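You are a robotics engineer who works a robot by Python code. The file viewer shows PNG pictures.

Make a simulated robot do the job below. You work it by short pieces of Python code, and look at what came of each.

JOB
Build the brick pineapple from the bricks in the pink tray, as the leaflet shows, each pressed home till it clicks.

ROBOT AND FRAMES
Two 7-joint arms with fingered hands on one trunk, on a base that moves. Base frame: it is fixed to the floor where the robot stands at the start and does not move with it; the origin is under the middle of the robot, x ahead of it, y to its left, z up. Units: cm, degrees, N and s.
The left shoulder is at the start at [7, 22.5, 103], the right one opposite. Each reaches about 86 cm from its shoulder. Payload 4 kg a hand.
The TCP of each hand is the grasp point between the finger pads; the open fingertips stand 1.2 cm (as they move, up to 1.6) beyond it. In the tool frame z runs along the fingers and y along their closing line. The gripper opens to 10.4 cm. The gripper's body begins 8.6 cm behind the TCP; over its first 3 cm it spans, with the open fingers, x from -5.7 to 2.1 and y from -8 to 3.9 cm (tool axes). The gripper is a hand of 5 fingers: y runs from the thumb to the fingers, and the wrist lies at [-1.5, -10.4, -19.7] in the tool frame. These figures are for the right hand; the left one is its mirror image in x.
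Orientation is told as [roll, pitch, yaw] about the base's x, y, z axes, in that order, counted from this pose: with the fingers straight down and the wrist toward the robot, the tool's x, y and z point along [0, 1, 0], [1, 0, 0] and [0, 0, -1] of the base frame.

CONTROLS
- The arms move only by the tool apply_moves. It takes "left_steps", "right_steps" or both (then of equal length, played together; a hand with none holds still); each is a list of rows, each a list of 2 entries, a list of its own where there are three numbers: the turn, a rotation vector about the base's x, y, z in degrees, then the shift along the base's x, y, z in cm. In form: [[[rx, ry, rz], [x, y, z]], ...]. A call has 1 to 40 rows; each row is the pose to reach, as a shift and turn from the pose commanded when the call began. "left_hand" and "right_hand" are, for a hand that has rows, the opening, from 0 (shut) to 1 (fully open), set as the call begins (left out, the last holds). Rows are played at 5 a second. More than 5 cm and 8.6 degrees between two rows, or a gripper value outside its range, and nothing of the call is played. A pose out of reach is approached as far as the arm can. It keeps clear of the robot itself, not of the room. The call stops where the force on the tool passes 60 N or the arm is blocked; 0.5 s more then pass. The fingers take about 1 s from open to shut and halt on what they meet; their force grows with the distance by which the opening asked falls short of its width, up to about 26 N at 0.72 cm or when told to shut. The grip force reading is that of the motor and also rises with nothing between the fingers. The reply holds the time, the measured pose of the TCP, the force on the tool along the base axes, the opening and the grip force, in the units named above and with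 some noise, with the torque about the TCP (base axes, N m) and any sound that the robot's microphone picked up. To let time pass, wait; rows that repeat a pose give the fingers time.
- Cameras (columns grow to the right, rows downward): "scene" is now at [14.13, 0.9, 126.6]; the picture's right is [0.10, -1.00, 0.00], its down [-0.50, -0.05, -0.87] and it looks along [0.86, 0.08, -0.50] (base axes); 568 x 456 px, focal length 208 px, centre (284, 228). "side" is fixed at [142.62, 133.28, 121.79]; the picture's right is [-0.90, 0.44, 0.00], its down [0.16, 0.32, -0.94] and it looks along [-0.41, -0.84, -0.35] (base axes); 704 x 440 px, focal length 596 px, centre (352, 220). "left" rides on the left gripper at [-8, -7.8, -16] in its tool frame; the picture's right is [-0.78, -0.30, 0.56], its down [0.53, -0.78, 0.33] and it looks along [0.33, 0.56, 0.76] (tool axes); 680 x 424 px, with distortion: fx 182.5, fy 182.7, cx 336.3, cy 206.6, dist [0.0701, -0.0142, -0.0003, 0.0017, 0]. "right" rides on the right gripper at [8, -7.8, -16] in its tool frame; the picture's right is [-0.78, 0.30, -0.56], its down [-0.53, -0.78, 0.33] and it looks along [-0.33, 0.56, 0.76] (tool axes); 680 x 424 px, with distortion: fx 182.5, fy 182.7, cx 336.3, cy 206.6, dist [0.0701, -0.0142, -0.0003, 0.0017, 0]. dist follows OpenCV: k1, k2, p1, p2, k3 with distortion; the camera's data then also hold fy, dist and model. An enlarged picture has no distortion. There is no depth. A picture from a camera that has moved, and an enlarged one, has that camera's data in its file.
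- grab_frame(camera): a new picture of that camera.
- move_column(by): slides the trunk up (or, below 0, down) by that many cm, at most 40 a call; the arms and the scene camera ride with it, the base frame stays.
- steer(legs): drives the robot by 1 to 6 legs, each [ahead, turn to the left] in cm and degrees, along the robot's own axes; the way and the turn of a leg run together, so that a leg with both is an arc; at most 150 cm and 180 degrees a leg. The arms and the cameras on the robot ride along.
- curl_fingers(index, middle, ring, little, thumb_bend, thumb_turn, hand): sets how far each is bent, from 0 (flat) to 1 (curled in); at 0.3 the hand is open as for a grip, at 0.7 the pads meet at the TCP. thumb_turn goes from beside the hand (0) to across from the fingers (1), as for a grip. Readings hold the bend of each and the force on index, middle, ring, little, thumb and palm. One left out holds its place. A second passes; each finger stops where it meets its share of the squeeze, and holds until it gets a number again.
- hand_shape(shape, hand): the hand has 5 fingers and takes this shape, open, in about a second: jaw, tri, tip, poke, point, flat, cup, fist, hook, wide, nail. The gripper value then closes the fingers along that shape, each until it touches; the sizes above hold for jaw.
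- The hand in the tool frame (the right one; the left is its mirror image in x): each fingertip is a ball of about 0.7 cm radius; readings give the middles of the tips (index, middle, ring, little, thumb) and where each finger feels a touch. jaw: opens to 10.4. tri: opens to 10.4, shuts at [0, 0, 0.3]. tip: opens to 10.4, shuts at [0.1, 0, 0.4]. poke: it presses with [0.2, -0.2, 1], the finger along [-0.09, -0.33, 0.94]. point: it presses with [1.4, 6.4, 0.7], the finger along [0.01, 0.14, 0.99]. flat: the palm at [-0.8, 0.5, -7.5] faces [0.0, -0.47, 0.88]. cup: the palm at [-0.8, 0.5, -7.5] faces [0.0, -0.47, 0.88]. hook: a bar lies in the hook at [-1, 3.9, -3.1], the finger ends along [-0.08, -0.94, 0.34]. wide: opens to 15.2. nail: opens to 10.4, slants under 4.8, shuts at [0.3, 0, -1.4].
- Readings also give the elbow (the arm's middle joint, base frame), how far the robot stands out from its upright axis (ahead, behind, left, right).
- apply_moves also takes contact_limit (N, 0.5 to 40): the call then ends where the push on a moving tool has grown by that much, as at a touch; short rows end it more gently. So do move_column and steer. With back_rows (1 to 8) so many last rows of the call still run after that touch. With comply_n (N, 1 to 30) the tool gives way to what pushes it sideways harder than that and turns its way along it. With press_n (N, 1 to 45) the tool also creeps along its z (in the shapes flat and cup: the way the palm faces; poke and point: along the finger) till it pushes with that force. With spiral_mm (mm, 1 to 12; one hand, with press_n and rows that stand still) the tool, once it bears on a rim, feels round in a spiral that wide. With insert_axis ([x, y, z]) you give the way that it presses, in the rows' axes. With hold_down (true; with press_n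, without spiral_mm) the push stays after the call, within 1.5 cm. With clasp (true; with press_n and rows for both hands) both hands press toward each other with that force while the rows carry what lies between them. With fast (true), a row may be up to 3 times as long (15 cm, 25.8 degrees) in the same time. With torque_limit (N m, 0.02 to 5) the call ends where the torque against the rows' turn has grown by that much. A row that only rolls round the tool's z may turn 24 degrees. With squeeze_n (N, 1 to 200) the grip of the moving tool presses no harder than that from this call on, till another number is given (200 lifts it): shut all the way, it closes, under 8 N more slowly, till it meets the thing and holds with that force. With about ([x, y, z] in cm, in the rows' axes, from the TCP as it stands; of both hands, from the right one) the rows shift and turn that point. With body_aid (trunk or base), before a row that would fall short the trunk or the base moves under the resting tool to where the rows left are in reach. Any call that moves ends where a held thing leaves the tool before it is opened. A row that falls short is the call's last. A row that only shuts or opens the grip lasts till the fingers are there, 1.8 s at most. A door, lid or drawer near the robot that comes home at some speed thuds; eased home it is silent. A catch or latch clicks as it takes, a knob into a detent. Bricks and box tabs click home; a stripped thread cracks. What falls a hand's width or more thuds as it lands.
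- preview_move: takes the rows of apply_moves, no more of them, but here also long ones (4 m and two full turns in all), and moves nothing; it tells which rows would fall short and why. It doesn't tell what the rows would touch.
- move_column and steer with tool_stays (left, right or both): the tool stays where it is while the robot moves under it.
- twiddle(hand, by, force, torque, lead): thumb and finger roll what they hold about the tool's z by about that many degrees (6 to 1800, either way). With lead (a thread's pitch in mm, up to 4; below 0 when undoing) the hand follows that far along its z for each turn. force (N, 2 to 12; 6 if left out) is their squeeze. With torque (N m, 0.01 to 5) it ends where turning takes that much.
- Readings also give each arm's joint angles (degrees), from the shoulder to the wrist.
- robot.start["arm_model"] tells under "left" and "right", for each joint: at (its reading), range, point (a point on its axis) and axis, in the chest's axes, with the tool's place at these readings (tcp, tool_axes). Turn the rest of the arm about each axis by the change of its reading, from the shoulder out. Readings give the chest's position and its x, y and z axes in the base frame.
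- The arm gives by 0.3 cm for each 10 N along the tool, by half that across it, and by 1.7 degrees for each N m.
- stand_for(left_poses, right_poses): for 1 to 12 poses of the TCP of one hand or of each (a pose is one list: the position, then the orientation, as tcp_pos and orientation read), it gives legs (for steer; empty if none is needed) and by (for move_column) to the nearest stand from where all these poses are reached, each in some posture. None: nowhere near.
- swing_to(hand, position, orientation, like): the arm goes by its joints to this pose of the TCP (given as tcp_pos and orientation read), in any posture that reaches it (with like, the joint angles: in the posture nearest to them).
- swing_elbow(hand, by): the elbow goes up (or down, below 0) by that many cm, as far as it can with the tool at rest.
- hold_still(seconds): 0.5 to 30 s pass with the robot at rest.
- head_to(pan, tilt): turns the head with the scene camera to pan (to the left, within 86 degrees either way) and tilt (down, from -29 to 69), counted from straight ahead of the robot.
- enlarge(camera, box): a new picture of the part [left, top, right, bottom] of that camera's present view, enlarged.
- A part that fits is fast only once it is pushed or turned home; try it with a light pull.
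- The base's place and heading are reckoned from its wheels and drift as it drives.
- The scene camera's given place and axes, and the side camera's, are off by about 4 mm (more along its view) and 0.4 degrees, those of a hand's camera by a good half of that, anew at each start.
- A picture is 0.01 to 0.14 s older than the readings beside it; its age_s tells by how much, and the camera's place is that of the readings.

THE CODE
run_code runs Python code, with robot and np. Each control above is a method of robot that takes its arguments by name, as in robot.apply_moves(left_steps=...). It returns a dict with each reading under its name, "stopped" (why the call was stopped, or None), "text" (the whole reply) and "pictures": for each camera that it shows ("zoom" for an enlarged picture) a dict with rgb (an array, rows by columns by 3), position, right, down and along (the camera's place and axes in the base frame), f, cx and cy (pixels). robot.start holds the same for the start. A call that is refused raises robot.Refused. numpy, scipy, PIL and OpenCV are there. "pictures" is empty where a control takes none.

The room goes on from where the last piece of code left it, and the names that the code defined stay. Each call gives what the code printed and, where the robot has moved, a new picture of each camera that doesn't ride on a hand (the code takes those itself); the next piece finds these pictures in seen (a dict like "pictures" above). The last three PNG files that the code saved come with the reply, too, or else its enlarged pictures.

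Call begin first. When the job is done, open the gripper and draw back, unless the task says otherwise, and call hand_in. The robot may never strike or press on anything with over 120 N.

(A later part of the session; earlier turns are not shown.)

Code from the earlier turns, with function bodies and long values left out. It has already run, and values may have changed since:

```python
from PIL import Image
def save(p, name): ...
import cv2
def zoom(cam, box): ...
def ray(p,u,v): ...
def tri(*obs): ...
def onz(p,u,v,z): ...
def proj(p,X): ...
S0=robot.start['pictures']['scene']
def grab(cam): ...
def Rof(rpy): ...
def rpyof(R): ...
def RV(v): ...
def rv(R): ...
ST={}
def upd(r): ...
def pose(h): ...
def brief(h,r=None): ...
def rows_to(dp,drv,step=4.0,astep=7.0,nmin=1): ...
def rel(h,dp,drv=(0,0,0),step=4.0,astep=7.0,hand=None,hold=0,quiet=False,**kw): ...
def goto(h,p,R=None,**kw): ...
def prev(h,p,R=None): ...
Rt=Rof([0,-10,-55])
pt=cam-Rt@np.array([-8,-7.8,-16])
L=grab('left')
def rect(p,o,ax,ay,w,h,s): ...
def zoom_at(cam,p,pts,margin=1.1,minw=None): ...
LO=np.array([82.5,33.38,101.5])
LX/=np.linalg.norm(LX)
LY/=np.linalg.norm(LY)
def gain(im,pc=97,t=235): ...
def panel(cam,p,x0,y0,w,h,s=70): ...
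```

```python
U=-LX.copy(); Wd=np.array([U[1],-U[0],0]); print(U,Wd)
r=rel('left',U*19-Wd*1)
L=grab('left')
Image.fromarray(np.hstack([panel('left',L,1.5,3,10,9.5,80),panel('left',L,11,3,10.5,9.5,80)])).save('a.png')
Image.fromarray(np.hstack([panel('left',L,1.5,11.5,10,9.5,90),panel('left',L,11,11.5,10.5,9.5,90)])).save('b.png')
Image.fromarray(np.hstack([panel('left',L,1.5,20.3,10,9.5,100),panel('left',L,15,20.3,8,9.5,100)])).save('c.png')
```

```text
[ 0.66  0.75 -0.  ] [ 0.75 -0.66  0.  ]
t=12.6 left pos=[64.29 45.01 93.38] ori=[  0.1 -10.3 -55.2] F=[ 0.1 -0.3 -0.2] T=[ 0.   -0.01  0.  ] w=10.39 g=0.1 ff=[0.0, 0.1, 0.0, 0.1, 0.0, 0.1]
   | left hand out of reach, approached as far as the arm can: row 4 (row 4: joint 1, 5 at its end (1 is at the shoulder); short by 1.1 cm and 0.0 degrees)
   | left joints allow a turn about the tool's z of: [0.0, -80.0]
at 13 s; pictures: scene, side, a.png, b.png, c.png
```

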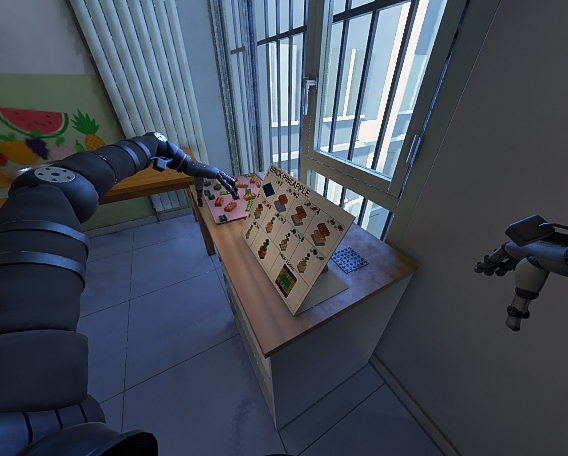

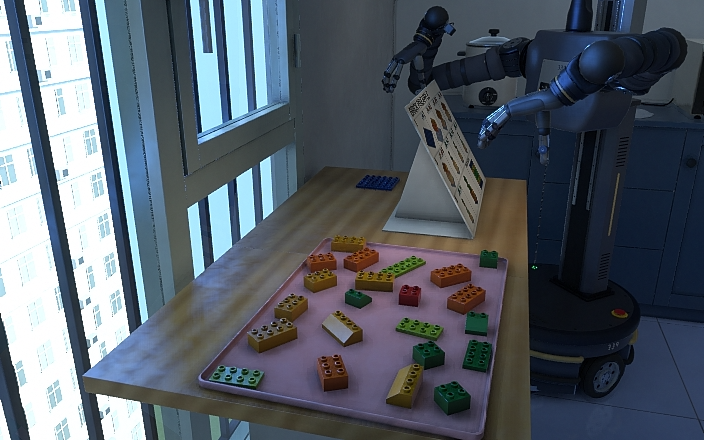

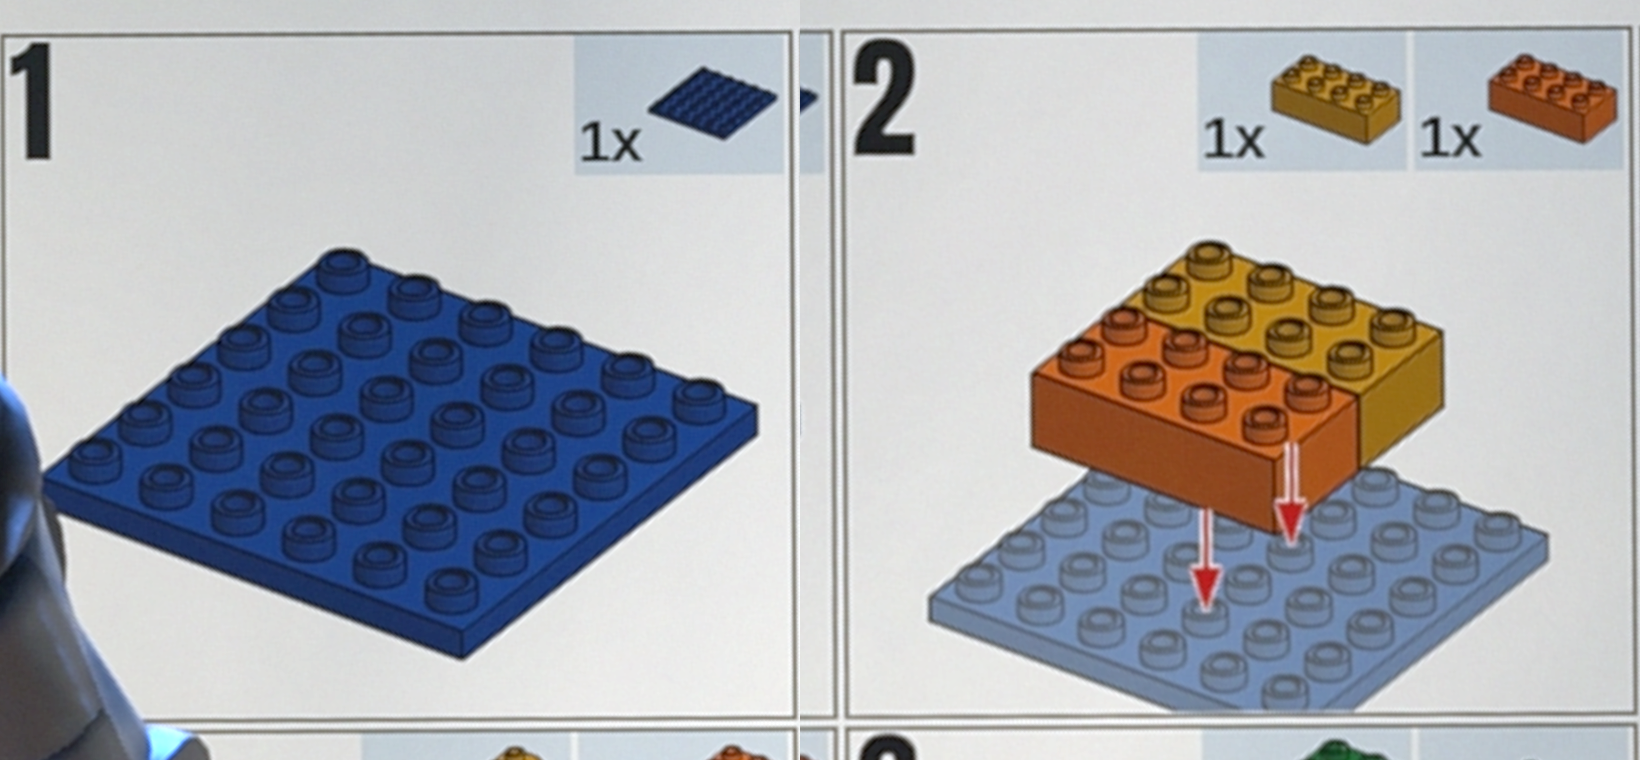

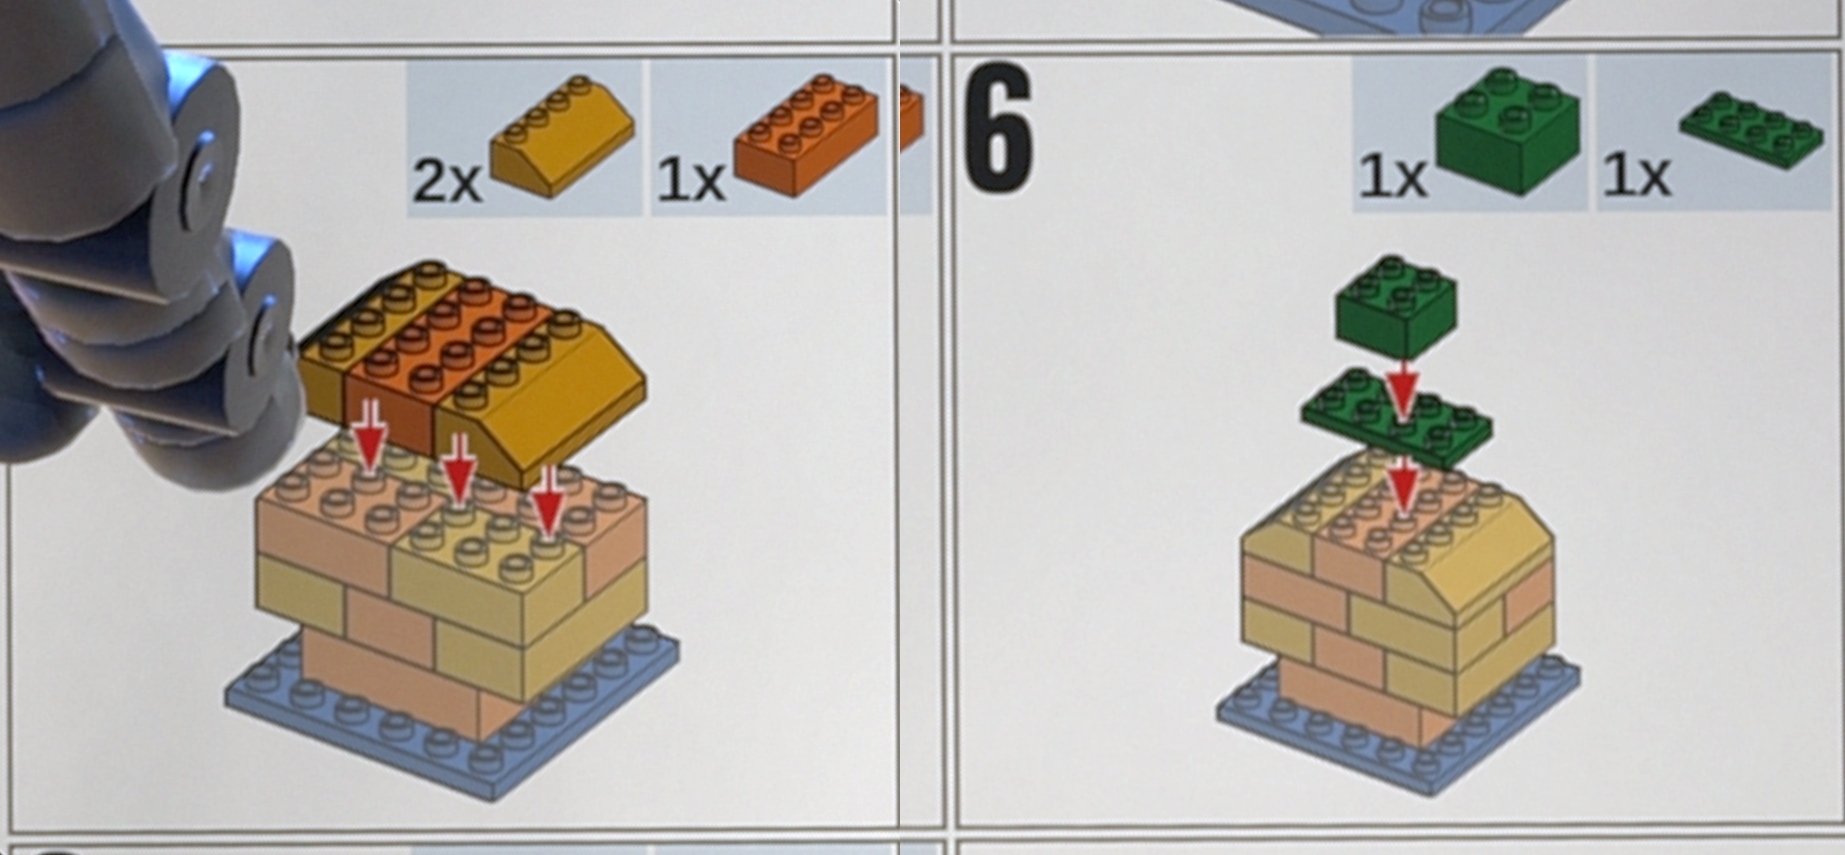

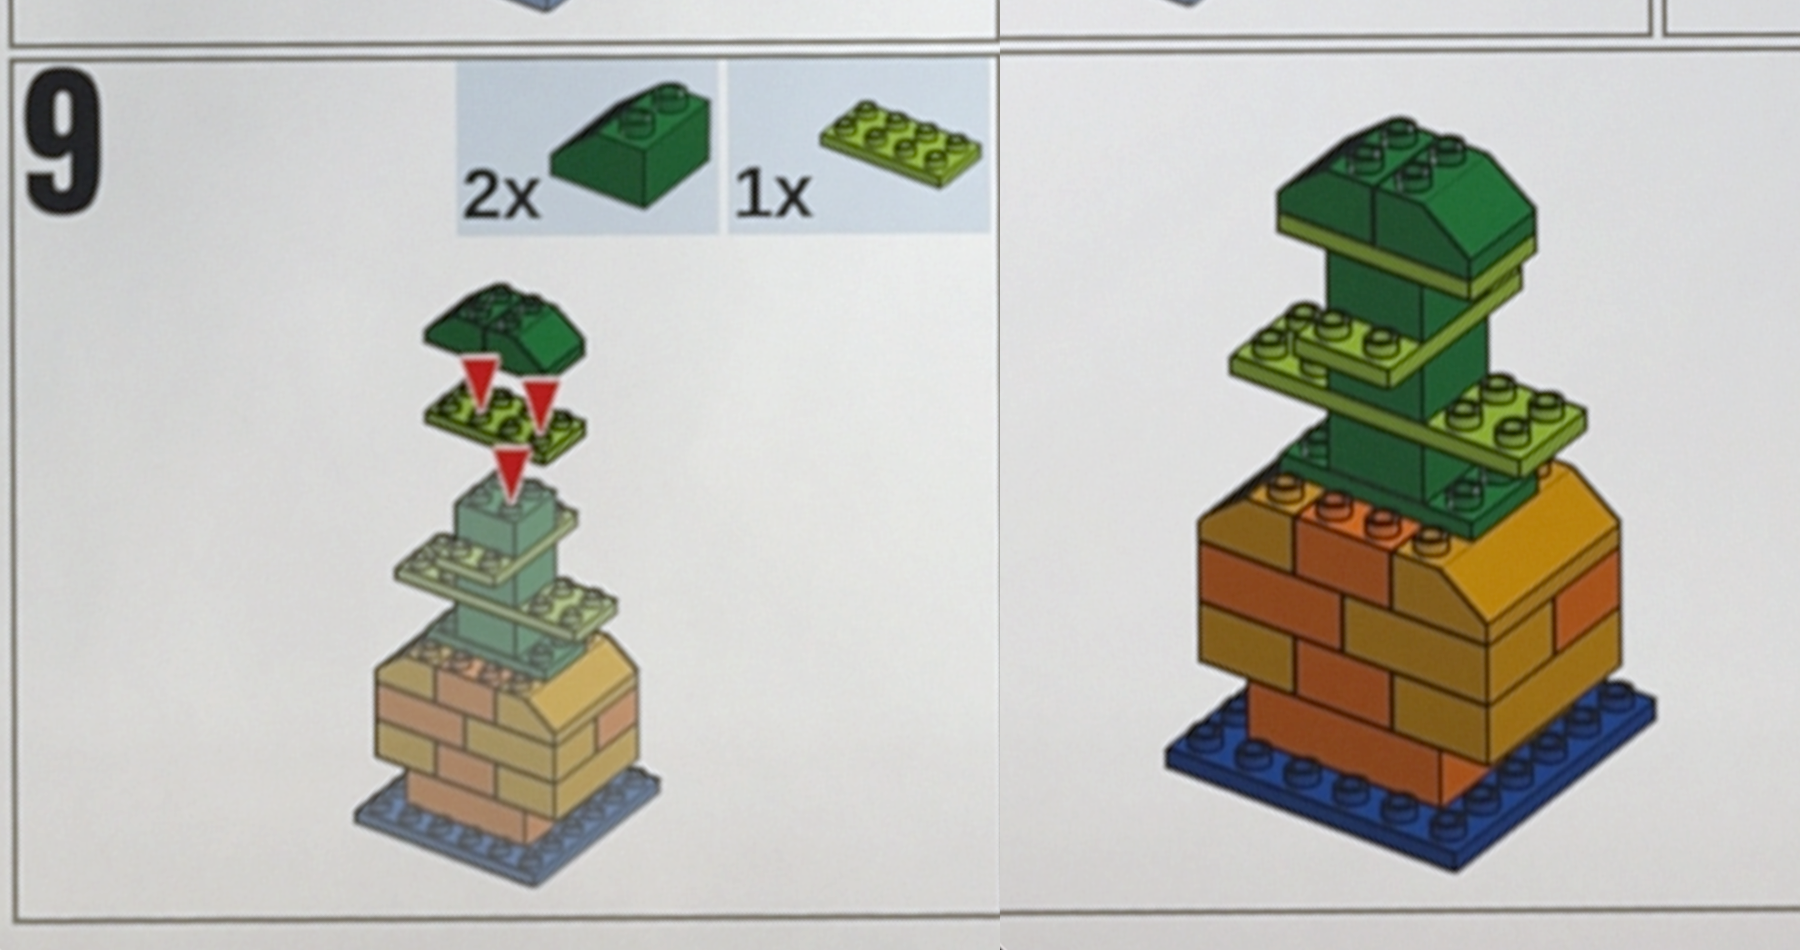

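```python
r=goto('left',[43,52,98],Rof([0,0,0]))
R=grab('right')
P0=np.array([69.87,0.08,75.69])
box=[P0+np.array([a,b,0])*7 for a in(-1,1) for b in (-1,1)]
z=zoom_at('right',R,box); save(z,'a.png'); zr=z
zs=zoom_at('side',seen['side'],box); save(zs,'b.png')
zc=zoom_at('scene',seen['scene'],box); save(zc,'c.png')
```

```text
t=15.1 left pos=[43.13 51.98 98.21] ori=[0.  0.2 0.6] F=[-0.2  0.   0.7] T=[-0.01  0.04 -0.02] w=10.39 g=0.0 ff=[0.0, 0.0, 0.0, 0.0, 0.0, 0.0]
   | left joints allow a turn about the tool's z of: [130.0, -190.0]
at 15 s; pictures: scene, side, a.png, b.png, c.png
```

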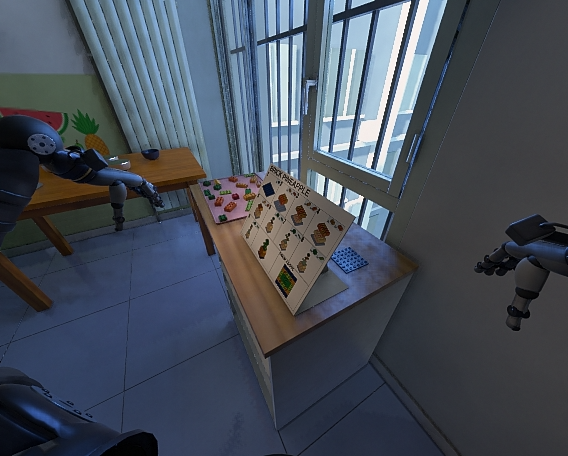

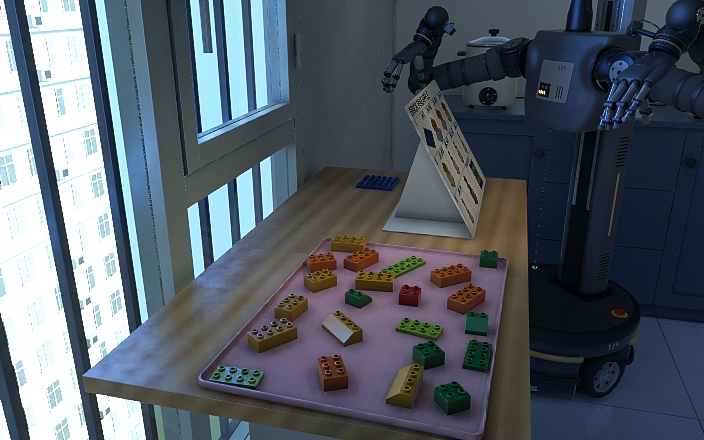

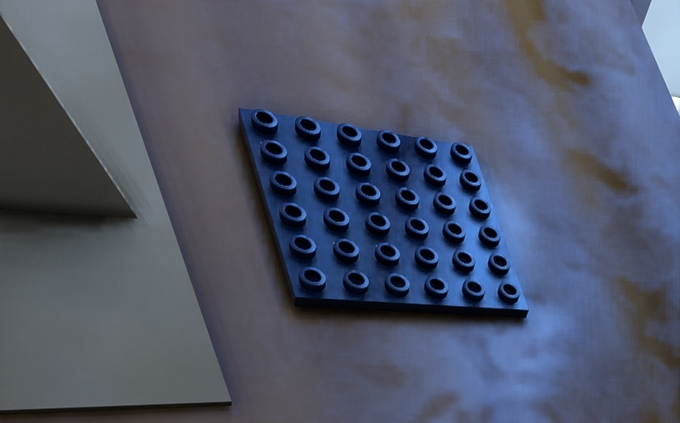

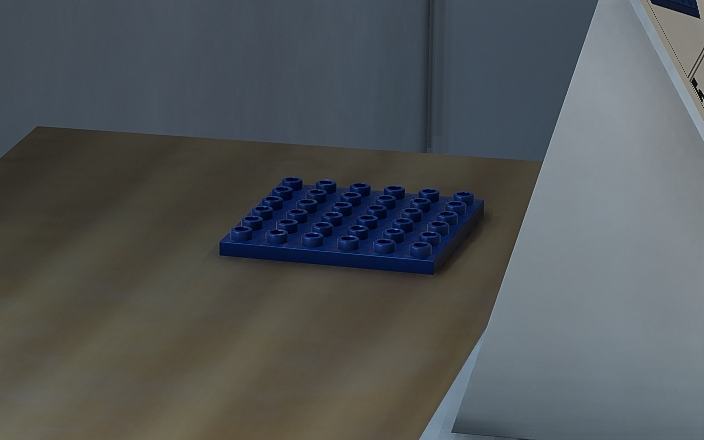

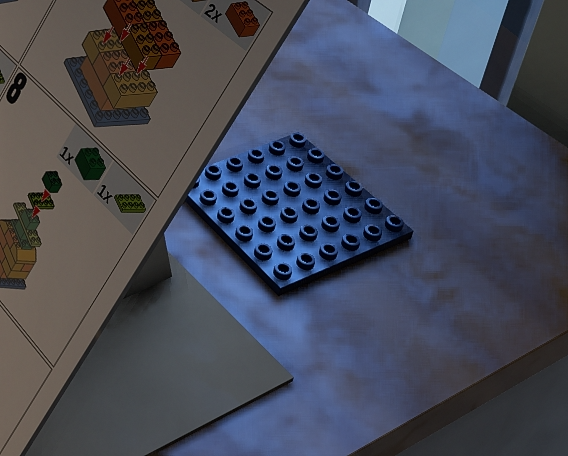

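```python
C0=np.array([32.26,14.8,0])
def uw(X): X=np.array(X)-C0; return np.array([X@U,X@Wd,X[2]])
def xy(u,w,z): return C0+U*u+Wd*w+np.array([0,0,z])
for n,obs in [('stud NL',[(zc,282,269),(zr,313,277),(zs,463,195)]),('stud NR',[(zc,395,221),(zr,509,290),(zs,292,180)]),('stud FR',[(zc,298,138),(zr,461,151),(zs,241,230)]),('stud FL',[(zr,264,118),(zs,420,245)]),
   ('leafbase',[(zc,292,380),(zr,231,402)]),('leafwedge',[(zc,171,278),(zr,136,216)])]:
    X,e=tri(*obs); print(n,X,uw(X),e)
D=seen['side']
for n,a,z in [('far wall corner',(84,376),75),('tray nl',(328,237),76.2),('tray nr',(507,258),76.2),('tray fl',(197,380),76.2),('tray fr',(483,436),76.2),('edge',(530,430),75),('sideboard floor',(640,316),0),('sideboard floor2',(700,324),0),('leafbase far',(383,229),75.2)]:
    print(n,uw(onz(D,*a,z)))
print('wall floor',uw(onz(S0,340,367,0)),uw(onz(S0,450,456,0)),'cab',uw(onz(seen['scene'],279,431,0)),uw(onz(seen['scene'],228,297,0)))
print('table legs',uw(onz(seen['scene'],212,254,0)),uw(onz(seen['scene'],45,308,0)),uw(onz(seen['scene'],70,254,0)), 'top',uw(onz(seen['scene'],205,175,75)),uw(onz(seen['scene'],30,212,75)))
print('robot',uw([0,0,0]))
```

```text
stud NL [64.38 -0.11 76.05] [ 9.96 33.98 76.05] [0.54, 0.54, 0.44]
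stud NR [70.12 -5.63 76.12] [ 9.59 41.94 76.12] [0.58, 0.51, 0.45]
stud FR [75.63  0.16 76.08] [17.58 42.27 76.08] [0.6, 0.53, 0.44]
stud FL [69.5   5.29 75.9 ] [17.4  34.27 75.9 ] [0.32, 0.32]
leafbase [58.32 -1.44 74.79] [ 4.97 30.31 74.79] [0.4, 0.4]
leafwedge [63.13  5.54 74.81] [13.38 29.32 74.81] [0.36, 0.36]
far wall corner [107.2   56.12  75.  ]
tray nl [55.59 38.61 76.2 ]
tray nr [56.75  3.49 76.2 ]
tray fl [105.6   40.42  76.2 ]
tray fr [106.6   4.8  76.2]
edge [102.72  -0.36  75.  ]
sideboard floor [-74.19 -52.47   0.  ]
sideboard floor2 [-73.56 -74.31   0.  ]
leafbase far [45.9  29.37 75.2 ]
wall floor [ 1.6  61.48  0.  ] [-49.77  65.49   0.  ] cab [0.73 3.15 0.  ] [80.13  3.65  0.  ]
table legs [131.71   4.26   0.  ] [ 131.38 -107.94    0.  ] [ 192.85 -106.94    0.  ] top [121.8   12.04  75.  ] [112.39 -71.32  75.  ]
robot [-32.4 -14.5   0. ]
at 15 s; pictures: none, as the robot has not moved
```

```python
H='right'
def setg(h,v,n=2,**kw):
    return upd(robot.apply_moves(**{h+'_steps':[[[0,0,0],[0,0,0]]]*n,h+'_hand':float(v)},**kw))
ims=[]
for sh in ['jaw','tri','tip','nail']:
    upd(robot.hand_shape(shape=sh,hand=H)); row=[]
    for wv in [9.6,7.4,6.4,4.8,4.0,3.2,2.4,0]:
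        setg(H,wv/10.4); print(sh,wv,ST[H+'_width'],ST[H+'_fingertips'],ST[H+'_bend'])
        if wv in (6.4,3.2):
            row.append(cv2.resize(zoom('right',[250,150,450,275])['rgb'],(476,297),interpolation=cv2.INTER_AREA))
    ims.append(np.hstack(row))
Image.fromarray(gain(np.vstack(ims),99)).save('a.png')
```

```text
jaw 9.6 9.46 [[0.59, 5.54, 0.37], [-1.09, 5.58, 0.31], [-2.76, 5.5, -0.02], [-4.36, 5.4, -1.78], [0.0, -5.51, 0.34]] [0.33, 0.33, 0.33, 0.34, 0.35, 0.98]
jaw 7.4 7.32 [[0.64, 4.47, 0.43], [-1.09, 4.38, 0.42], [-2.69, 4.49, -0.08], [-4.29, 4.56, -1.37], [0.03, -4.36, 0.29]] [0.42, 0.42, 0.41, 0.42, 0.42, 0.99]
jaw 6.4 6.36 [[0.58, 3.89, 0.44], [-1.13, 3.86, 0.32], [-2.68, 4.12, -0.03], [-4.37, 4.19, -1.15], [-0.13, -3.95, 0.3]] [0.46, 0.46, 0.45, 0.45, 0.46, 0.99]
jaw 4.8 4.72 [[0.57, 3.11, 0.43], [-1.18, 3.08, 0.44], [-2.69, 3.2, 0.01], [-4.18, 3.42, -1.14], [0.0, -3.08, 0.3]] [0.52, 0.52, 0.51, 0.51, 0.51, 1.0]
jaw 4.0 3.95 [[0.6, 2.65, 0.4], [-1.05, 2.81, 0.42], [-2.72, 2.81, 0.0], [-4.28, 3.01, -1.21], [-0.02, -2.68, 0.33]] [0.55, 0.54, 0.54, 0.54, 0.55, 1.0]
jaw 3.2 3.3 [[0.62, 2.33, 0.42], [-1.05, 2.37, 0.4], [-2.65, 2.32, 0.02], [-4.28, 2.65, -1.21], [0.01, -2.33, 0.36]] [0.58, 0.58, 0.57, 0.57, 0.57, 1.0]
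jaw 2.4 2.44 [[0.57, 1.89, 0.43], [-1.12, 1.93, 0.41], [-2.74, 2.09, 0.0], [-4.29, 2.15, -1.19], [-0.03, -1.94, 0.4]] [0.61, 0.61, 0.6, 0.61, 0.61, 1.0]
jaw 0 0.0 [[0.33, 0.44, 0.39], [-1.13, 0.22, 0.28], [-2.71, 0.26, 0.06], [-4.27, 0.57, -1.25], [-0.15, -0.25, 0.04]] [0.7, 0.71, 0.71, 0.71, 0.72, 1.0]
tri 9.6 9.78 [[0.84, 5.46, 0.41], [-0.91, 5.61, 0.37], [-2.52, -0.69, -5.46], [-3.66, -0.89, -6.21], [0.03, -5.44, 0.23]] [0.33, 0.33, 0.95, 0.96, 0.32, 0.97]
tri 7.4 7.3 [[0.79, 4.41, 0.43], [-0.85, 4.43, 0.27], [-2.52, -0.69, -5.46], [-3.7, -0.88, -6.19], [-0.01, -4.49, 0.3]] [0.42, 0.42, 0.95, 0.96, 0.42, 0.99]
tri 6.4 6.33 [[0.81, 3.89, 0.35], [-0.96, 3.95, 0.41], [-2.52, -0.69, -5.46], [-3.7, -0.88, -6.19], [0.03, -3.98, 0.33]] [0.45, 0.46, 0.95, 0.96, 0.46, 0.99]
tri 4.8 4.83 [[0.73, 3.14, 0.38], [-0.91, 3.13, 0.24], [-2.52, -0.69, -5.46], [-3.61, -0.79, -6.08], [0.06, -3.19, 0.31]] [0.51, 0.52, 0.95, 0.96, 0.51, 1.0]
tri 4.0 4.0 [[0.87, 2.71, 0.41], [-0.9, 2.74, 0.37], [-2.52, -0.69, -5.46], [-3.62, -0.8, -6.18], [-0.03, -2.66, 0.28]] [0.55, 0.55, 0.95, 0.96, 0.55, 1.0]
tri 3.2 3.16 [[0.95, 2.24, 0.31], [-0.95, 2.29, 0.29], [-2.52, -0.69, -5.46], [-3.62, -0.8, -6.18], [0.02, -2.18, 0.25]] [0.58, 0.58, 0.95, 0.96, 0.58, 1.0]
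tri 2.4 2.38 [[0.73, 1.84, 0.4], [-0.92, 1.88, 0.31], [-2.49, -0.75, -5.59], [-3.66, -0.83, -6.18], [-0.02, -1.84, 0.27]] [0.61, 0.61, 0.95, 0.96, 0.61, 1.0]
tri 0 0.03 [[0.77, 0.35, 0.39], [-1.04, 0.29, 0.29], [-2.48, -0.72, -5.82], [-3.53, -0.77, -6.41], [-0.06, -0.09, 0.16]] [0.7, 0.71, 0.97, 0.98, 0.7, 1.0]
tip 9.6 9.44 [[-0.07, 5.36, 0.36], [-0.89, -0.39, -4.63], [-2.51, -0.71, -5.6], [-3.64, -0.84, -6.23], [0.06, -5.63, 0.28]] [0.33, 0.93, 0.95, 0.96, 0.34, 0.98]
tip 7.4 7.34 [[-0.08, 4.37, 0.42], [-0.89, -0.39, -4.63], [-2.51, -0.71, -5.6], [-3.64, -0.84, -6.23], [-0.03, -4.46, 0.3]] [0.41, 0.93, 0.95, 0.96, 0.42, 1.0]
tip 6.4 6.36 [[-0.01, 3.86, 0.41], [-0.79, -0.35, -4.7], [-2.47, -0.69, -5.49], [-3.7, -0.8, -6.09], [0.04, -3.98, 0.35]] [0.45, 0.93, 0.95, 0.96, 0.45, 1.0]
tip 4.8 4.69 [[0.02, 3.07, 0.46], [-0.91, -0.48, -4.66], [-2.47, -0.69, -5.49], [-3.63, -0.81, -6.08], [0.01, -3.13, 0.24]] [0.51, 0.93, 0.95, 0.96, 0.5, 1.0]
tip 4.0 3.89 [[-0.05, 2.67, 0.45], [-0.93, -0.47, -4.81], [-2.47, -0.69, -5.49], [-3.75, -0.8, -6.23], [0.03, -2.7, 0.32]] [0.55, 0.93, 0.95, 0.96, 0.57, 1.0]
tip 3.2 2.67 [[0.06, 1.7, 0.22], [-0.93, -0.47, -4.81], [-2.49, -0.78, -5.56], [-3.64, -0.81, -6.34], [0.07, -1.76, 0.25]] [0.63, 0.93, 0.96, 0.97, 0.61, 1.0]
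tip 2.4 2.62 [[0.13, 1.82, 0.27], [-0.93, -0.47, -4.81], [-2.48, -0.69, -5.51], [-3.61, -0.78, -6.26], [0.02, -1.77, 0.18]] [0.61, 0.93, 0.95, 0.96, 0.61, 1.0]
tip 0 0.0 [[0.2, 0.53, 0.38], [-0.91, -0.29, -5.07], [-2.5, -0.66, -6.0], [-3.56, -0.85, -6.55], [-0.3, -0.13, 0.21]] [0.7, 0.95, 0.98, 0.99, 0.7, 1.0]
nail 9.6 9.15 [[0.15, 5.52, 0.27], [-0.92, -0.39, -4.67], [-2.41, -0.71, -5.57], [-3.64, -0.79, -6.16], [-0.02, -5.61, 0.31]] [0.33, 0.93, 0.95, 0.96, 0.34, 0.98]
nail 7.4 7.24 [[0.15, 4.31, 0.39], [-0.92, -0.39, -4.67], [-2.52, -0.67, -5.53], [-3.55, -0.81, -6.24], [0.06, -4.38, 0.33]] [0.42, 0.93, 0.95, 0.96, 0.42, 1.0]
nail 6.4 6.38 [[-0.01, 3.88, -0.14], [-0.92, -0.39, -4.67], [-2.52, -0.67, -5.53], [-3.55, -0.81, -6.24], [0.0, -3.96, -0.34]] [0.48, 0.93, 0.95, 0.96, 0.38, 1.0]
nail 4.8 4.8 [[0.12, 3.06, -1.44], [-0.92, -0.39, -4.67], [-2.52, -0.67, -5.53], [-3.55, -0.81, -6.24], [0.08, -3.16, -1.43]] [0.6, 0.93, 0.95, 0.96, 0.38, 1.0]
nail 4.0 4.16 [[0.04, 2.75, -1.38], [-0.92, -0.39, -4.67], [-2.42, -0.68, -5.58], [-3.73, -0.87, -6.16], [0.09, -2.76, -1.55]] [0.65, 0.93, 0.95, 0.96, 0.42, 1.0]
nail 3.2 3.0 [[0.23, 2.04, -1.36], [-0.91, -0.38, -4.75], [-2.47, -0.66, -5.6], [-3.57, -0.79, -6.14], [0.16, -2.31, -1.42]] [0.71, 0.93, 0.96, 0.96, 0.5, 1.0]
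nail 2.4 2.38 [[0.23, 2.04, -1.36], [-0.95, -0.4, -4.72], [-2.47, -0.66, -5.6], [-3.57, -0.79, -6.14], [0.3, -1.87, -1.44]] [0.71, 0.93, 0.95, 0.96, 0.5, 1.0]
nail 0 0.0 [[0.46, 0.39, -1.34], [-0.91, -0.4, -4.93], [-2.5, -0.71, -5.7], [-3.64, -0.8, -6.46], [0.27, -0.71, -1.51]] [0.76, 0.94, 0.96, 0.98, 0.5, 1.0]
at 62 s; pictures: scene, side, a.png
```

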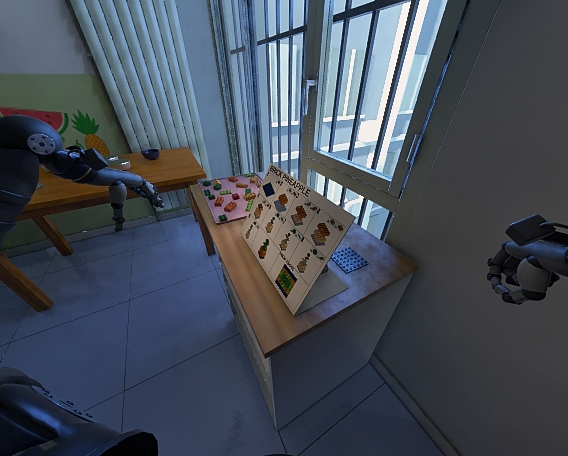

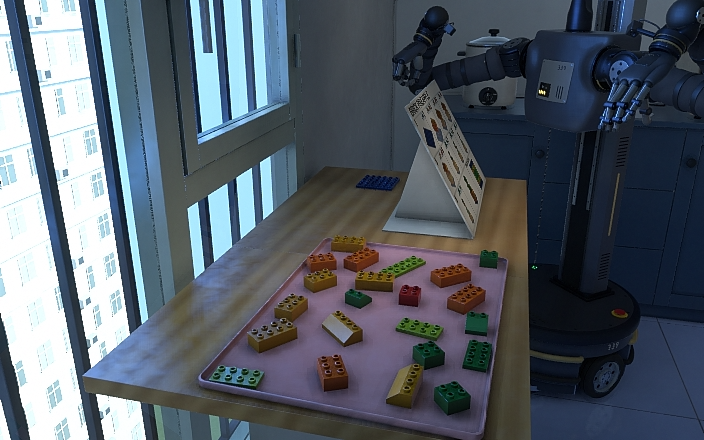

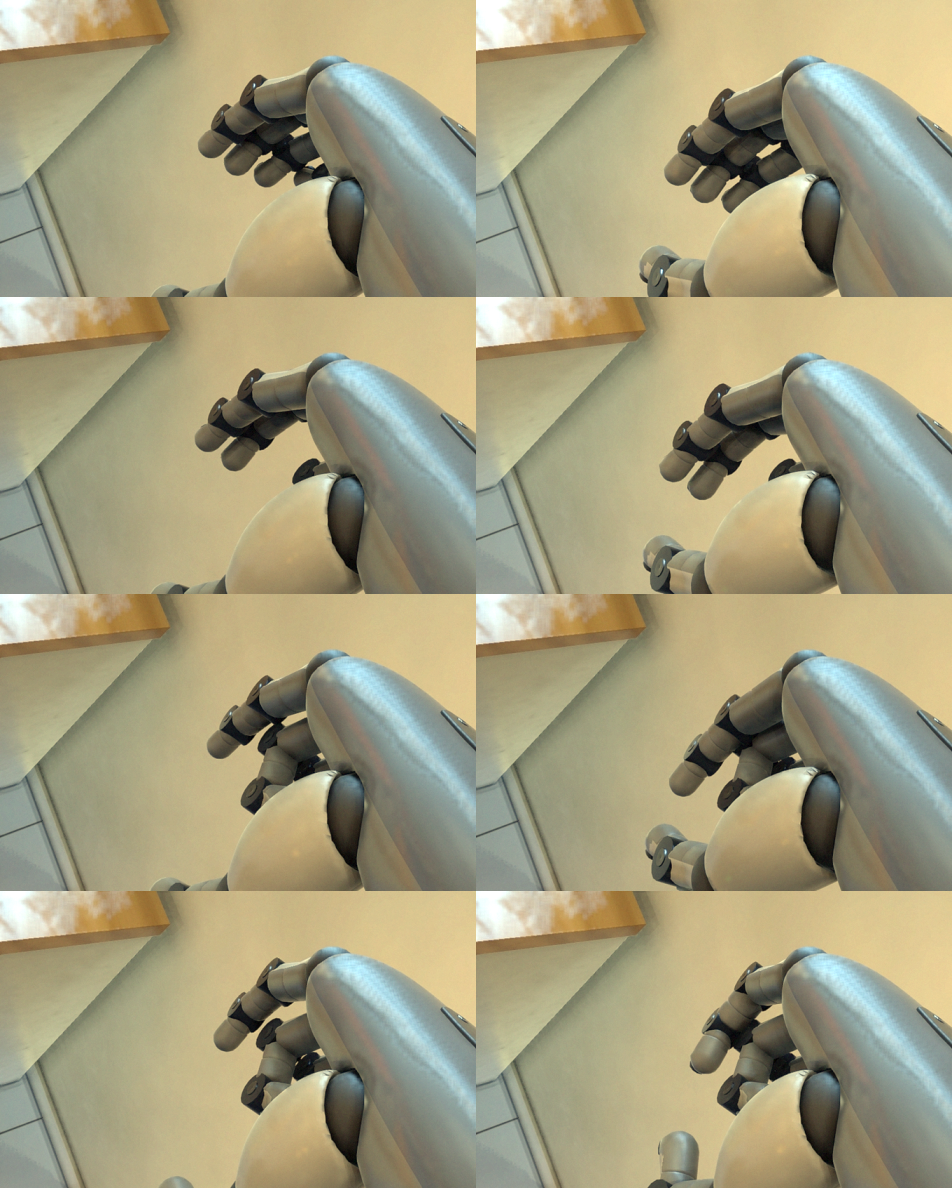

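```python
upd(robot.hand_shape(shape='tri',hand=H)); setg(H,0.3)
YU=np.degrees(np.arctan2(U[1],U[0])); print(YU)
prev(H,xy(3,42,84),Rof([0,0,YU])); prev(H,xy(13.6,38.1,77),Rof([0,0,YU]))
```

```text
48.76023988951663
every row is in reach
right fingertips at the last pose, as now bent (base frame): [[66.6, -8.4, 83.6], [67.9, -9.5, 83.6], [67.2, -12.8, 89.5], [68.0, -13.6, 90.2], [64.2, -12.4, 83.7]]
every row is in reach
right fingertips at the last pose, as now bent (base frame): [[70.7, 2.1, 76.6], [72.0, 1.0, 76.6], [71.2, -2.2, 82.5], [72.1, -3.1, 83.2], [68.2, -1.9, 76.7]]
at 65 s; pictures: scene, side
```

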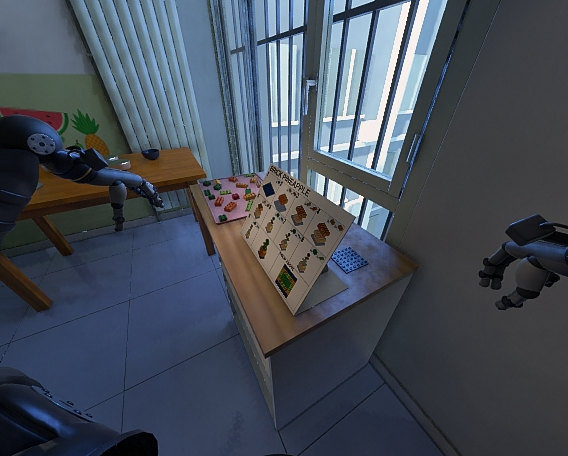

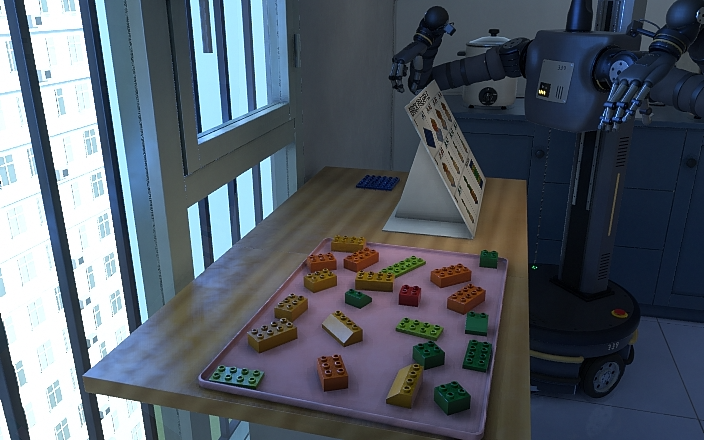

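```python
goto(H,xy(-8,41,90),Rof([0,0,YU]))
goto(H,xy(4,41,82),Rof([0,0,YU]))
R=grab('right'); save(R,'a.png')
zr=zoom_at('right',R,box); save(zr,'b.png')
print(ST['right_joint angles'],uw(ST['right_elbow']),ST['chest position'])
```

```text
t=66.8 right pos=[ 57.74 -18.33  90.16] ori=[-0.1 -0.1 48.6] F=[ 0.4  0.2 -0.1] T=[ 0.   -0.04  0.  ] w=3.15 g=0.1 ff=[0.1, 0.0, 0.0, 0.0, 0.0, 0.1]
   | right joints allow a turn about the tool's z of: [190.0, -140.0]
t=68.1 right pos=[65.8  -8.88 81.81] ori=[ 0.   0.1 48.8] F=[ 0.5 -0.1  0.1] T=[-0.02 -0.03 -0.01] w=3.15 g=0.1 ff=[0.0, 0.1, 0.0, 0.1, 0.0, 0.0]
   | right joints allow a turn about the tool's z of: [150.0, -60.0]
[64.3, 22.3, -46.4, 74.9, 63.6, -76.3, -11.8] [-34.1   34.76  90.66] [0.0, 0.08, 102.94]
at 68 s; pictures: scene, side, a.png, b.png
```

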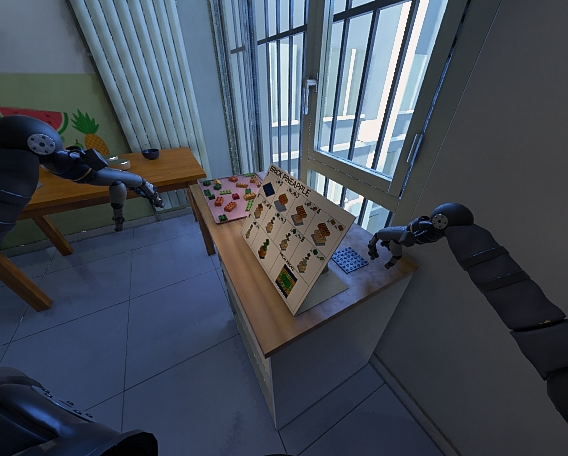

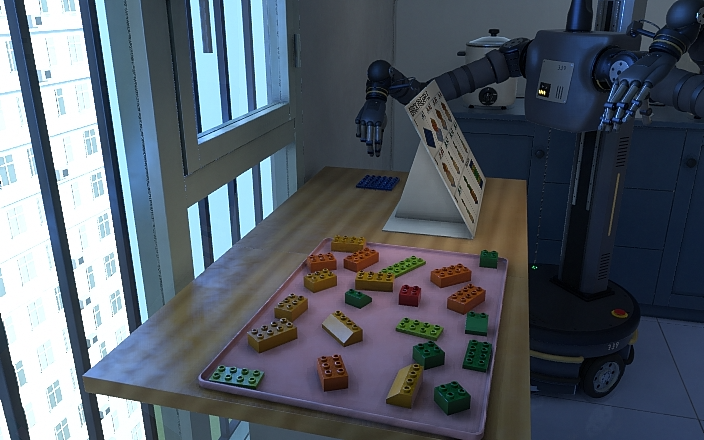

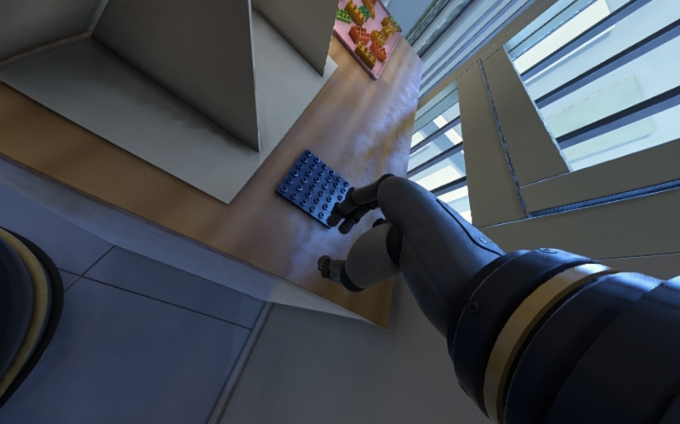

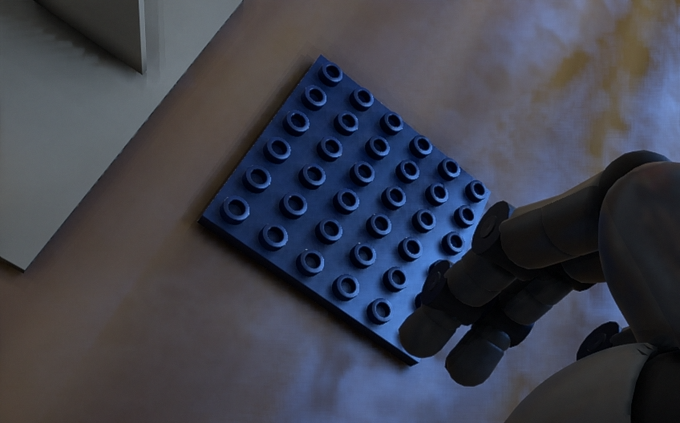

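```python
goto(H,xy(4.5,39,77.5),Rof([0,0,YU]))
r=rel(H,[0,0,-2.5],step=0.1,contact_limit=2)
print(r['text'])
```

```text
t=69.0 right pos=[64.38 -7.5  77.76] ori=[-0.1  0.  48.7] F=[-0.1  0.3  0.1] T=[-0.03  0.03 -0.01] w=3.15 g=0.1 ff=[0.1, 0.0, 0.0, 0.0, 0.0, 0.0]
   | right joints allow a turn about the tool's z of: [150.0, -60.0]
t=72.9 right pos=[64.37 -7.83 76.28] ori=[ 0.   0.  48.7] F=[-0.9 -0.6  0. ] T=[0.   0.   0.05] w=3.15 g=0.2 ff=[0.6, 0.0, 0.0, 0.0, 0.2, 0.0] STOP: stopped in row 17 (right hand): the force on the tool changed by as much as was asked; the commanded pose now lies on the row's line, as far along as the tool got
   | right joints allow a turn about the tool's z of: [150.0, -60.0]
   | stopped in row 17 (right hand): the force on the tool changed by as much as was asked; the commanded pose now lies on the row's line, as far along as the tool got
t: 72.9
left_tcp_pos: [43.06, 52.05, 98.1]
left_orientation: [-0.1, 0.3, 0.5]
left_contact_force: [-0.7, 0.5, 0.0]
left_wrist_torque: [0.01, -0.01, -0.01]
left_width: 10.39
left_gripper_force: 0.1
left_shape: jaw
left_bend: [0.3, 0.3, 0.3, 0.3, 0.3, 0.97]
left_finger forces: [0.0, 0.0, 0.0, 0.1, 0.1, 0.1]
left_fingertips: [[-0.64, 5.78, 0.26], [1.0, 5.86, 0.37], [2.84, 6.03, 0.04], [4.35, 5.71, -1.89], [0.04, -5.87, 0.25]]
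left_joint angles: [2.1, 79.4, 36.7, 103.3, 81.6, -93.6, 7.2]
left_elbow: [8.7, 55.37, 98.15]
right_tcp_pos: [64.37, -7.83, 76.28]
right_orientation: [0.0, 0.0, 48.7]
right_contact_force: [-0.9, -0.6, 0.0]
right_wrist_torque: [0.0, 0.0, 0.05]
right_width: 3.15
right_gripper_force: 0.2
right_shape: tri
right_bend: [0.58, 0.58, 0.95, 0.96, 0.58, 1.0]
right_finger forces: [0.6, 0.0, 0.0, 0.0, 0.2, 0.0]
right_fingertips: [[0.81, 2.12, 0.47], [-0.88, 2.2, 0.38], [-2.49, -0.7, -5.5], [-3.71, -0.82, -6.22], [-0.06, -2.37, 0.28]]
right_touch: [[1.25, 2.26, 1.17], -, -, -, -]
right_joint angles: [58.1, 22.4, -47.9, 77.2, 60.2, -71.2, -11.0]
right_elbow: [34.01, -33.4, 87.69]
right joints allow a turn about the tool's z of: [150.0, -60.0]
trunk travel left (down, up): [-52.5, 41.5]
robot x, y, heading: [-0.25, -0.02, -0.2]
stands out: [70.7, 27.0, 61.1, 41.8]
chest position: [-0.01, 0.06, 102.94]
chest axes: [[1.0, 0.0, 0.0], [0.0, 1.0, -0.0002], [0.0, 0.0002, 1.0]]
head pan, tilt: [20.0, 35.0]
stopped in row 17 (right hand): the force on the tool changed by as much as was asked; the commanded pose now lies on the row's line, as far along as the tool got
at 73 s; pictures: scene, side
```

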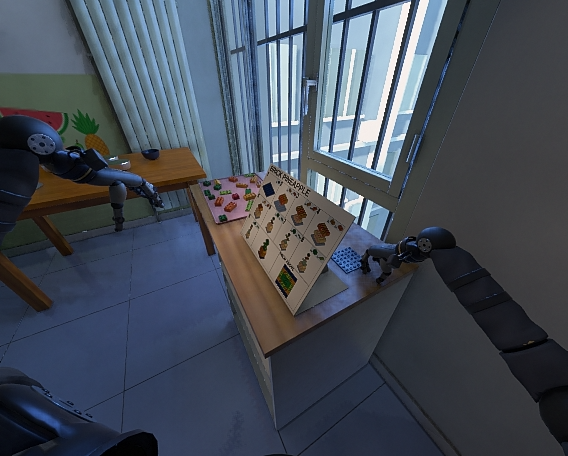

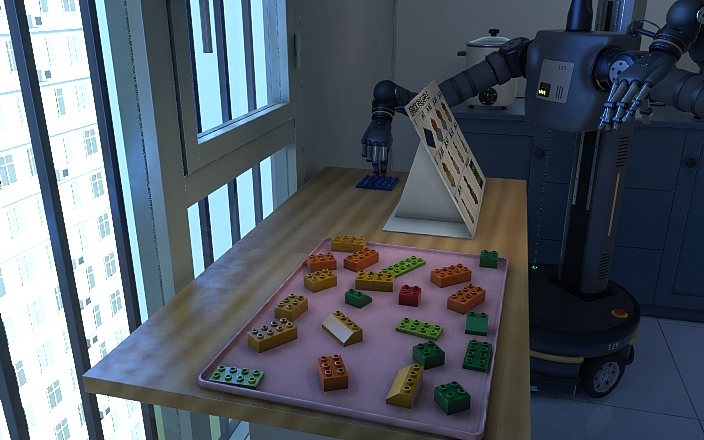

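```python
zs0=zoom_at('side',seen['side'],box)
rel(H,[0,0,0.2])
r=rel(H,U*2.0,step=0.1,contact_limit=2.5)
print(uw(ST['right_tcp_pos']))
zs1=zoom_at('side',seen['side'],box)
R=grab('right'); zr=zoom_at('right',R,box); save(zr,'b.png')
Image.fromarray(gain(np.vstack([zs0['rgb'][100:330],zs1['rgb'][100:330]]),99)).save('a.png')
```

```text
t=73.5 right pos=[64.52 -7.79 76.25] ori=[ 0.   0.  48.7] F=[0.2 0.2 0.5] T=[-0.01  0.02 -0.02] w=3.26 g=0.0 ff=[0.0, 0.0, 0.0, 0.1, 0.1, 0.0]
   | right joints allow a turn about the tool's z of: [150.0, -60.0]
t=77.9 right pos=[65.9 -6.2 76.3] ori=[-0.1 -0.1 48.7] F=[-0.4 -0.2  1.5] T=[ 0.02 -0.03  0.02] w=3.22 g=0.1 ff=[0.0, 1.2, 0.0, 0.0, 0.0, 0.0]
   | right joints allow a turn about the tool's z of: [140.0, -50.0]
[ 6.38 39.14 76.3 ]
at 78 s; pictures: scene, side, b.png, a.png
```

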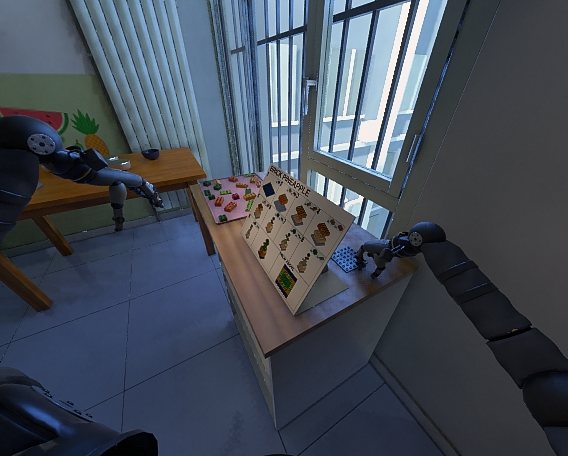

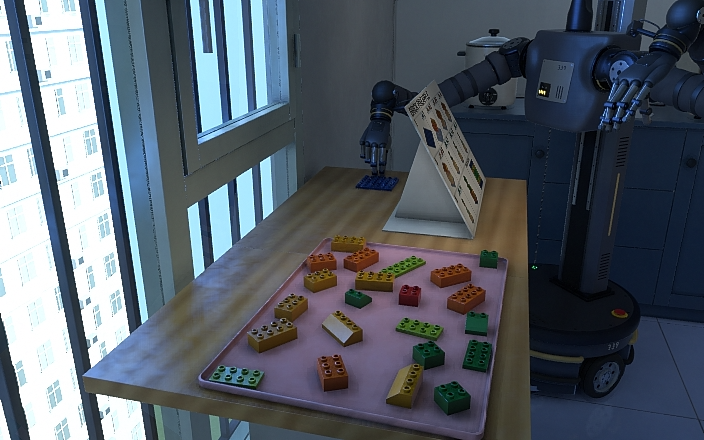

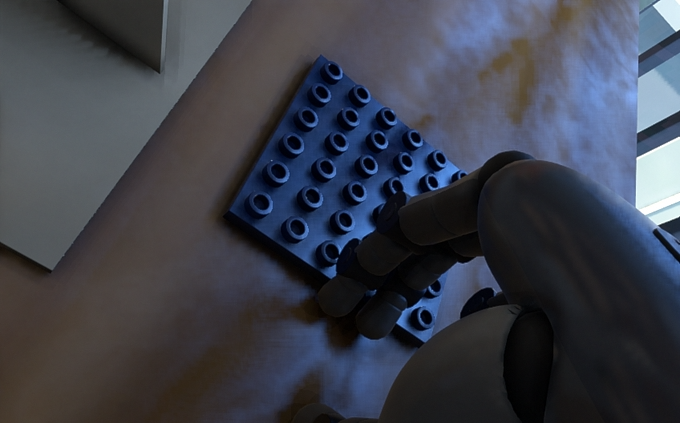

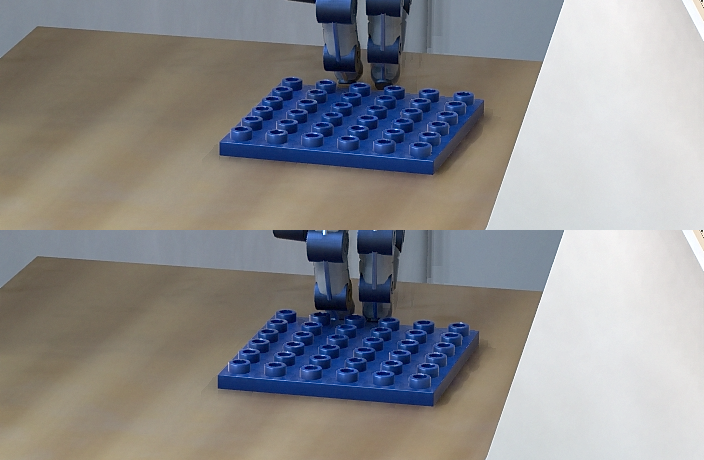

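```python
rel(H,-U*1.0); rel(H,[0,0,6])
zt=zoom('side',[180,200,540,425])
Df=seen['side']
im=rect(Df,xy(112,58,76.2),-U,-Wd,72,60,14)
im=gain(im,99)
for u in range(50,112,10): cv2.putText(im,str(u),(int((112-u)*14)-10,830),0,0.6,(0,0,0),2)
for w in range(0,58,10): cv2.putText(im,str(w),(975,int((58-w)*14)+5),0,0.6,(0,0,0),2)
Image.fromarray(im).save('a.png')
```

```text
t=78.4 right pos=[65.03 -6.95 76.23] ori=[-0.1 -0.1 48.7] F=[-0.5  0.1 -1.1] T=[0.01 0.03 0.03] w=3.17 g=0.1 ff=[0.0, 0.0, 0.0, 0.1, 0.0, 0.1]
   | right joints allow a turn about the tool's z of: [140.0, -60.0]
t=79.2 right pos=[65.29 -6.96 82.21] ori=[-0.1  0.  48.7] F=[ 0.1 -0.2  0.3] T=[ 0.    0.02 -0.02] w=3.31 g=0.1 ff=[0.1, 0.0, 0.0, 0.0, 0.0, 0.0]
   | right joints allow a turn about the tool's z of: [140.0, -60.0]
at 79 s; pictures: scene, side, a.png
```

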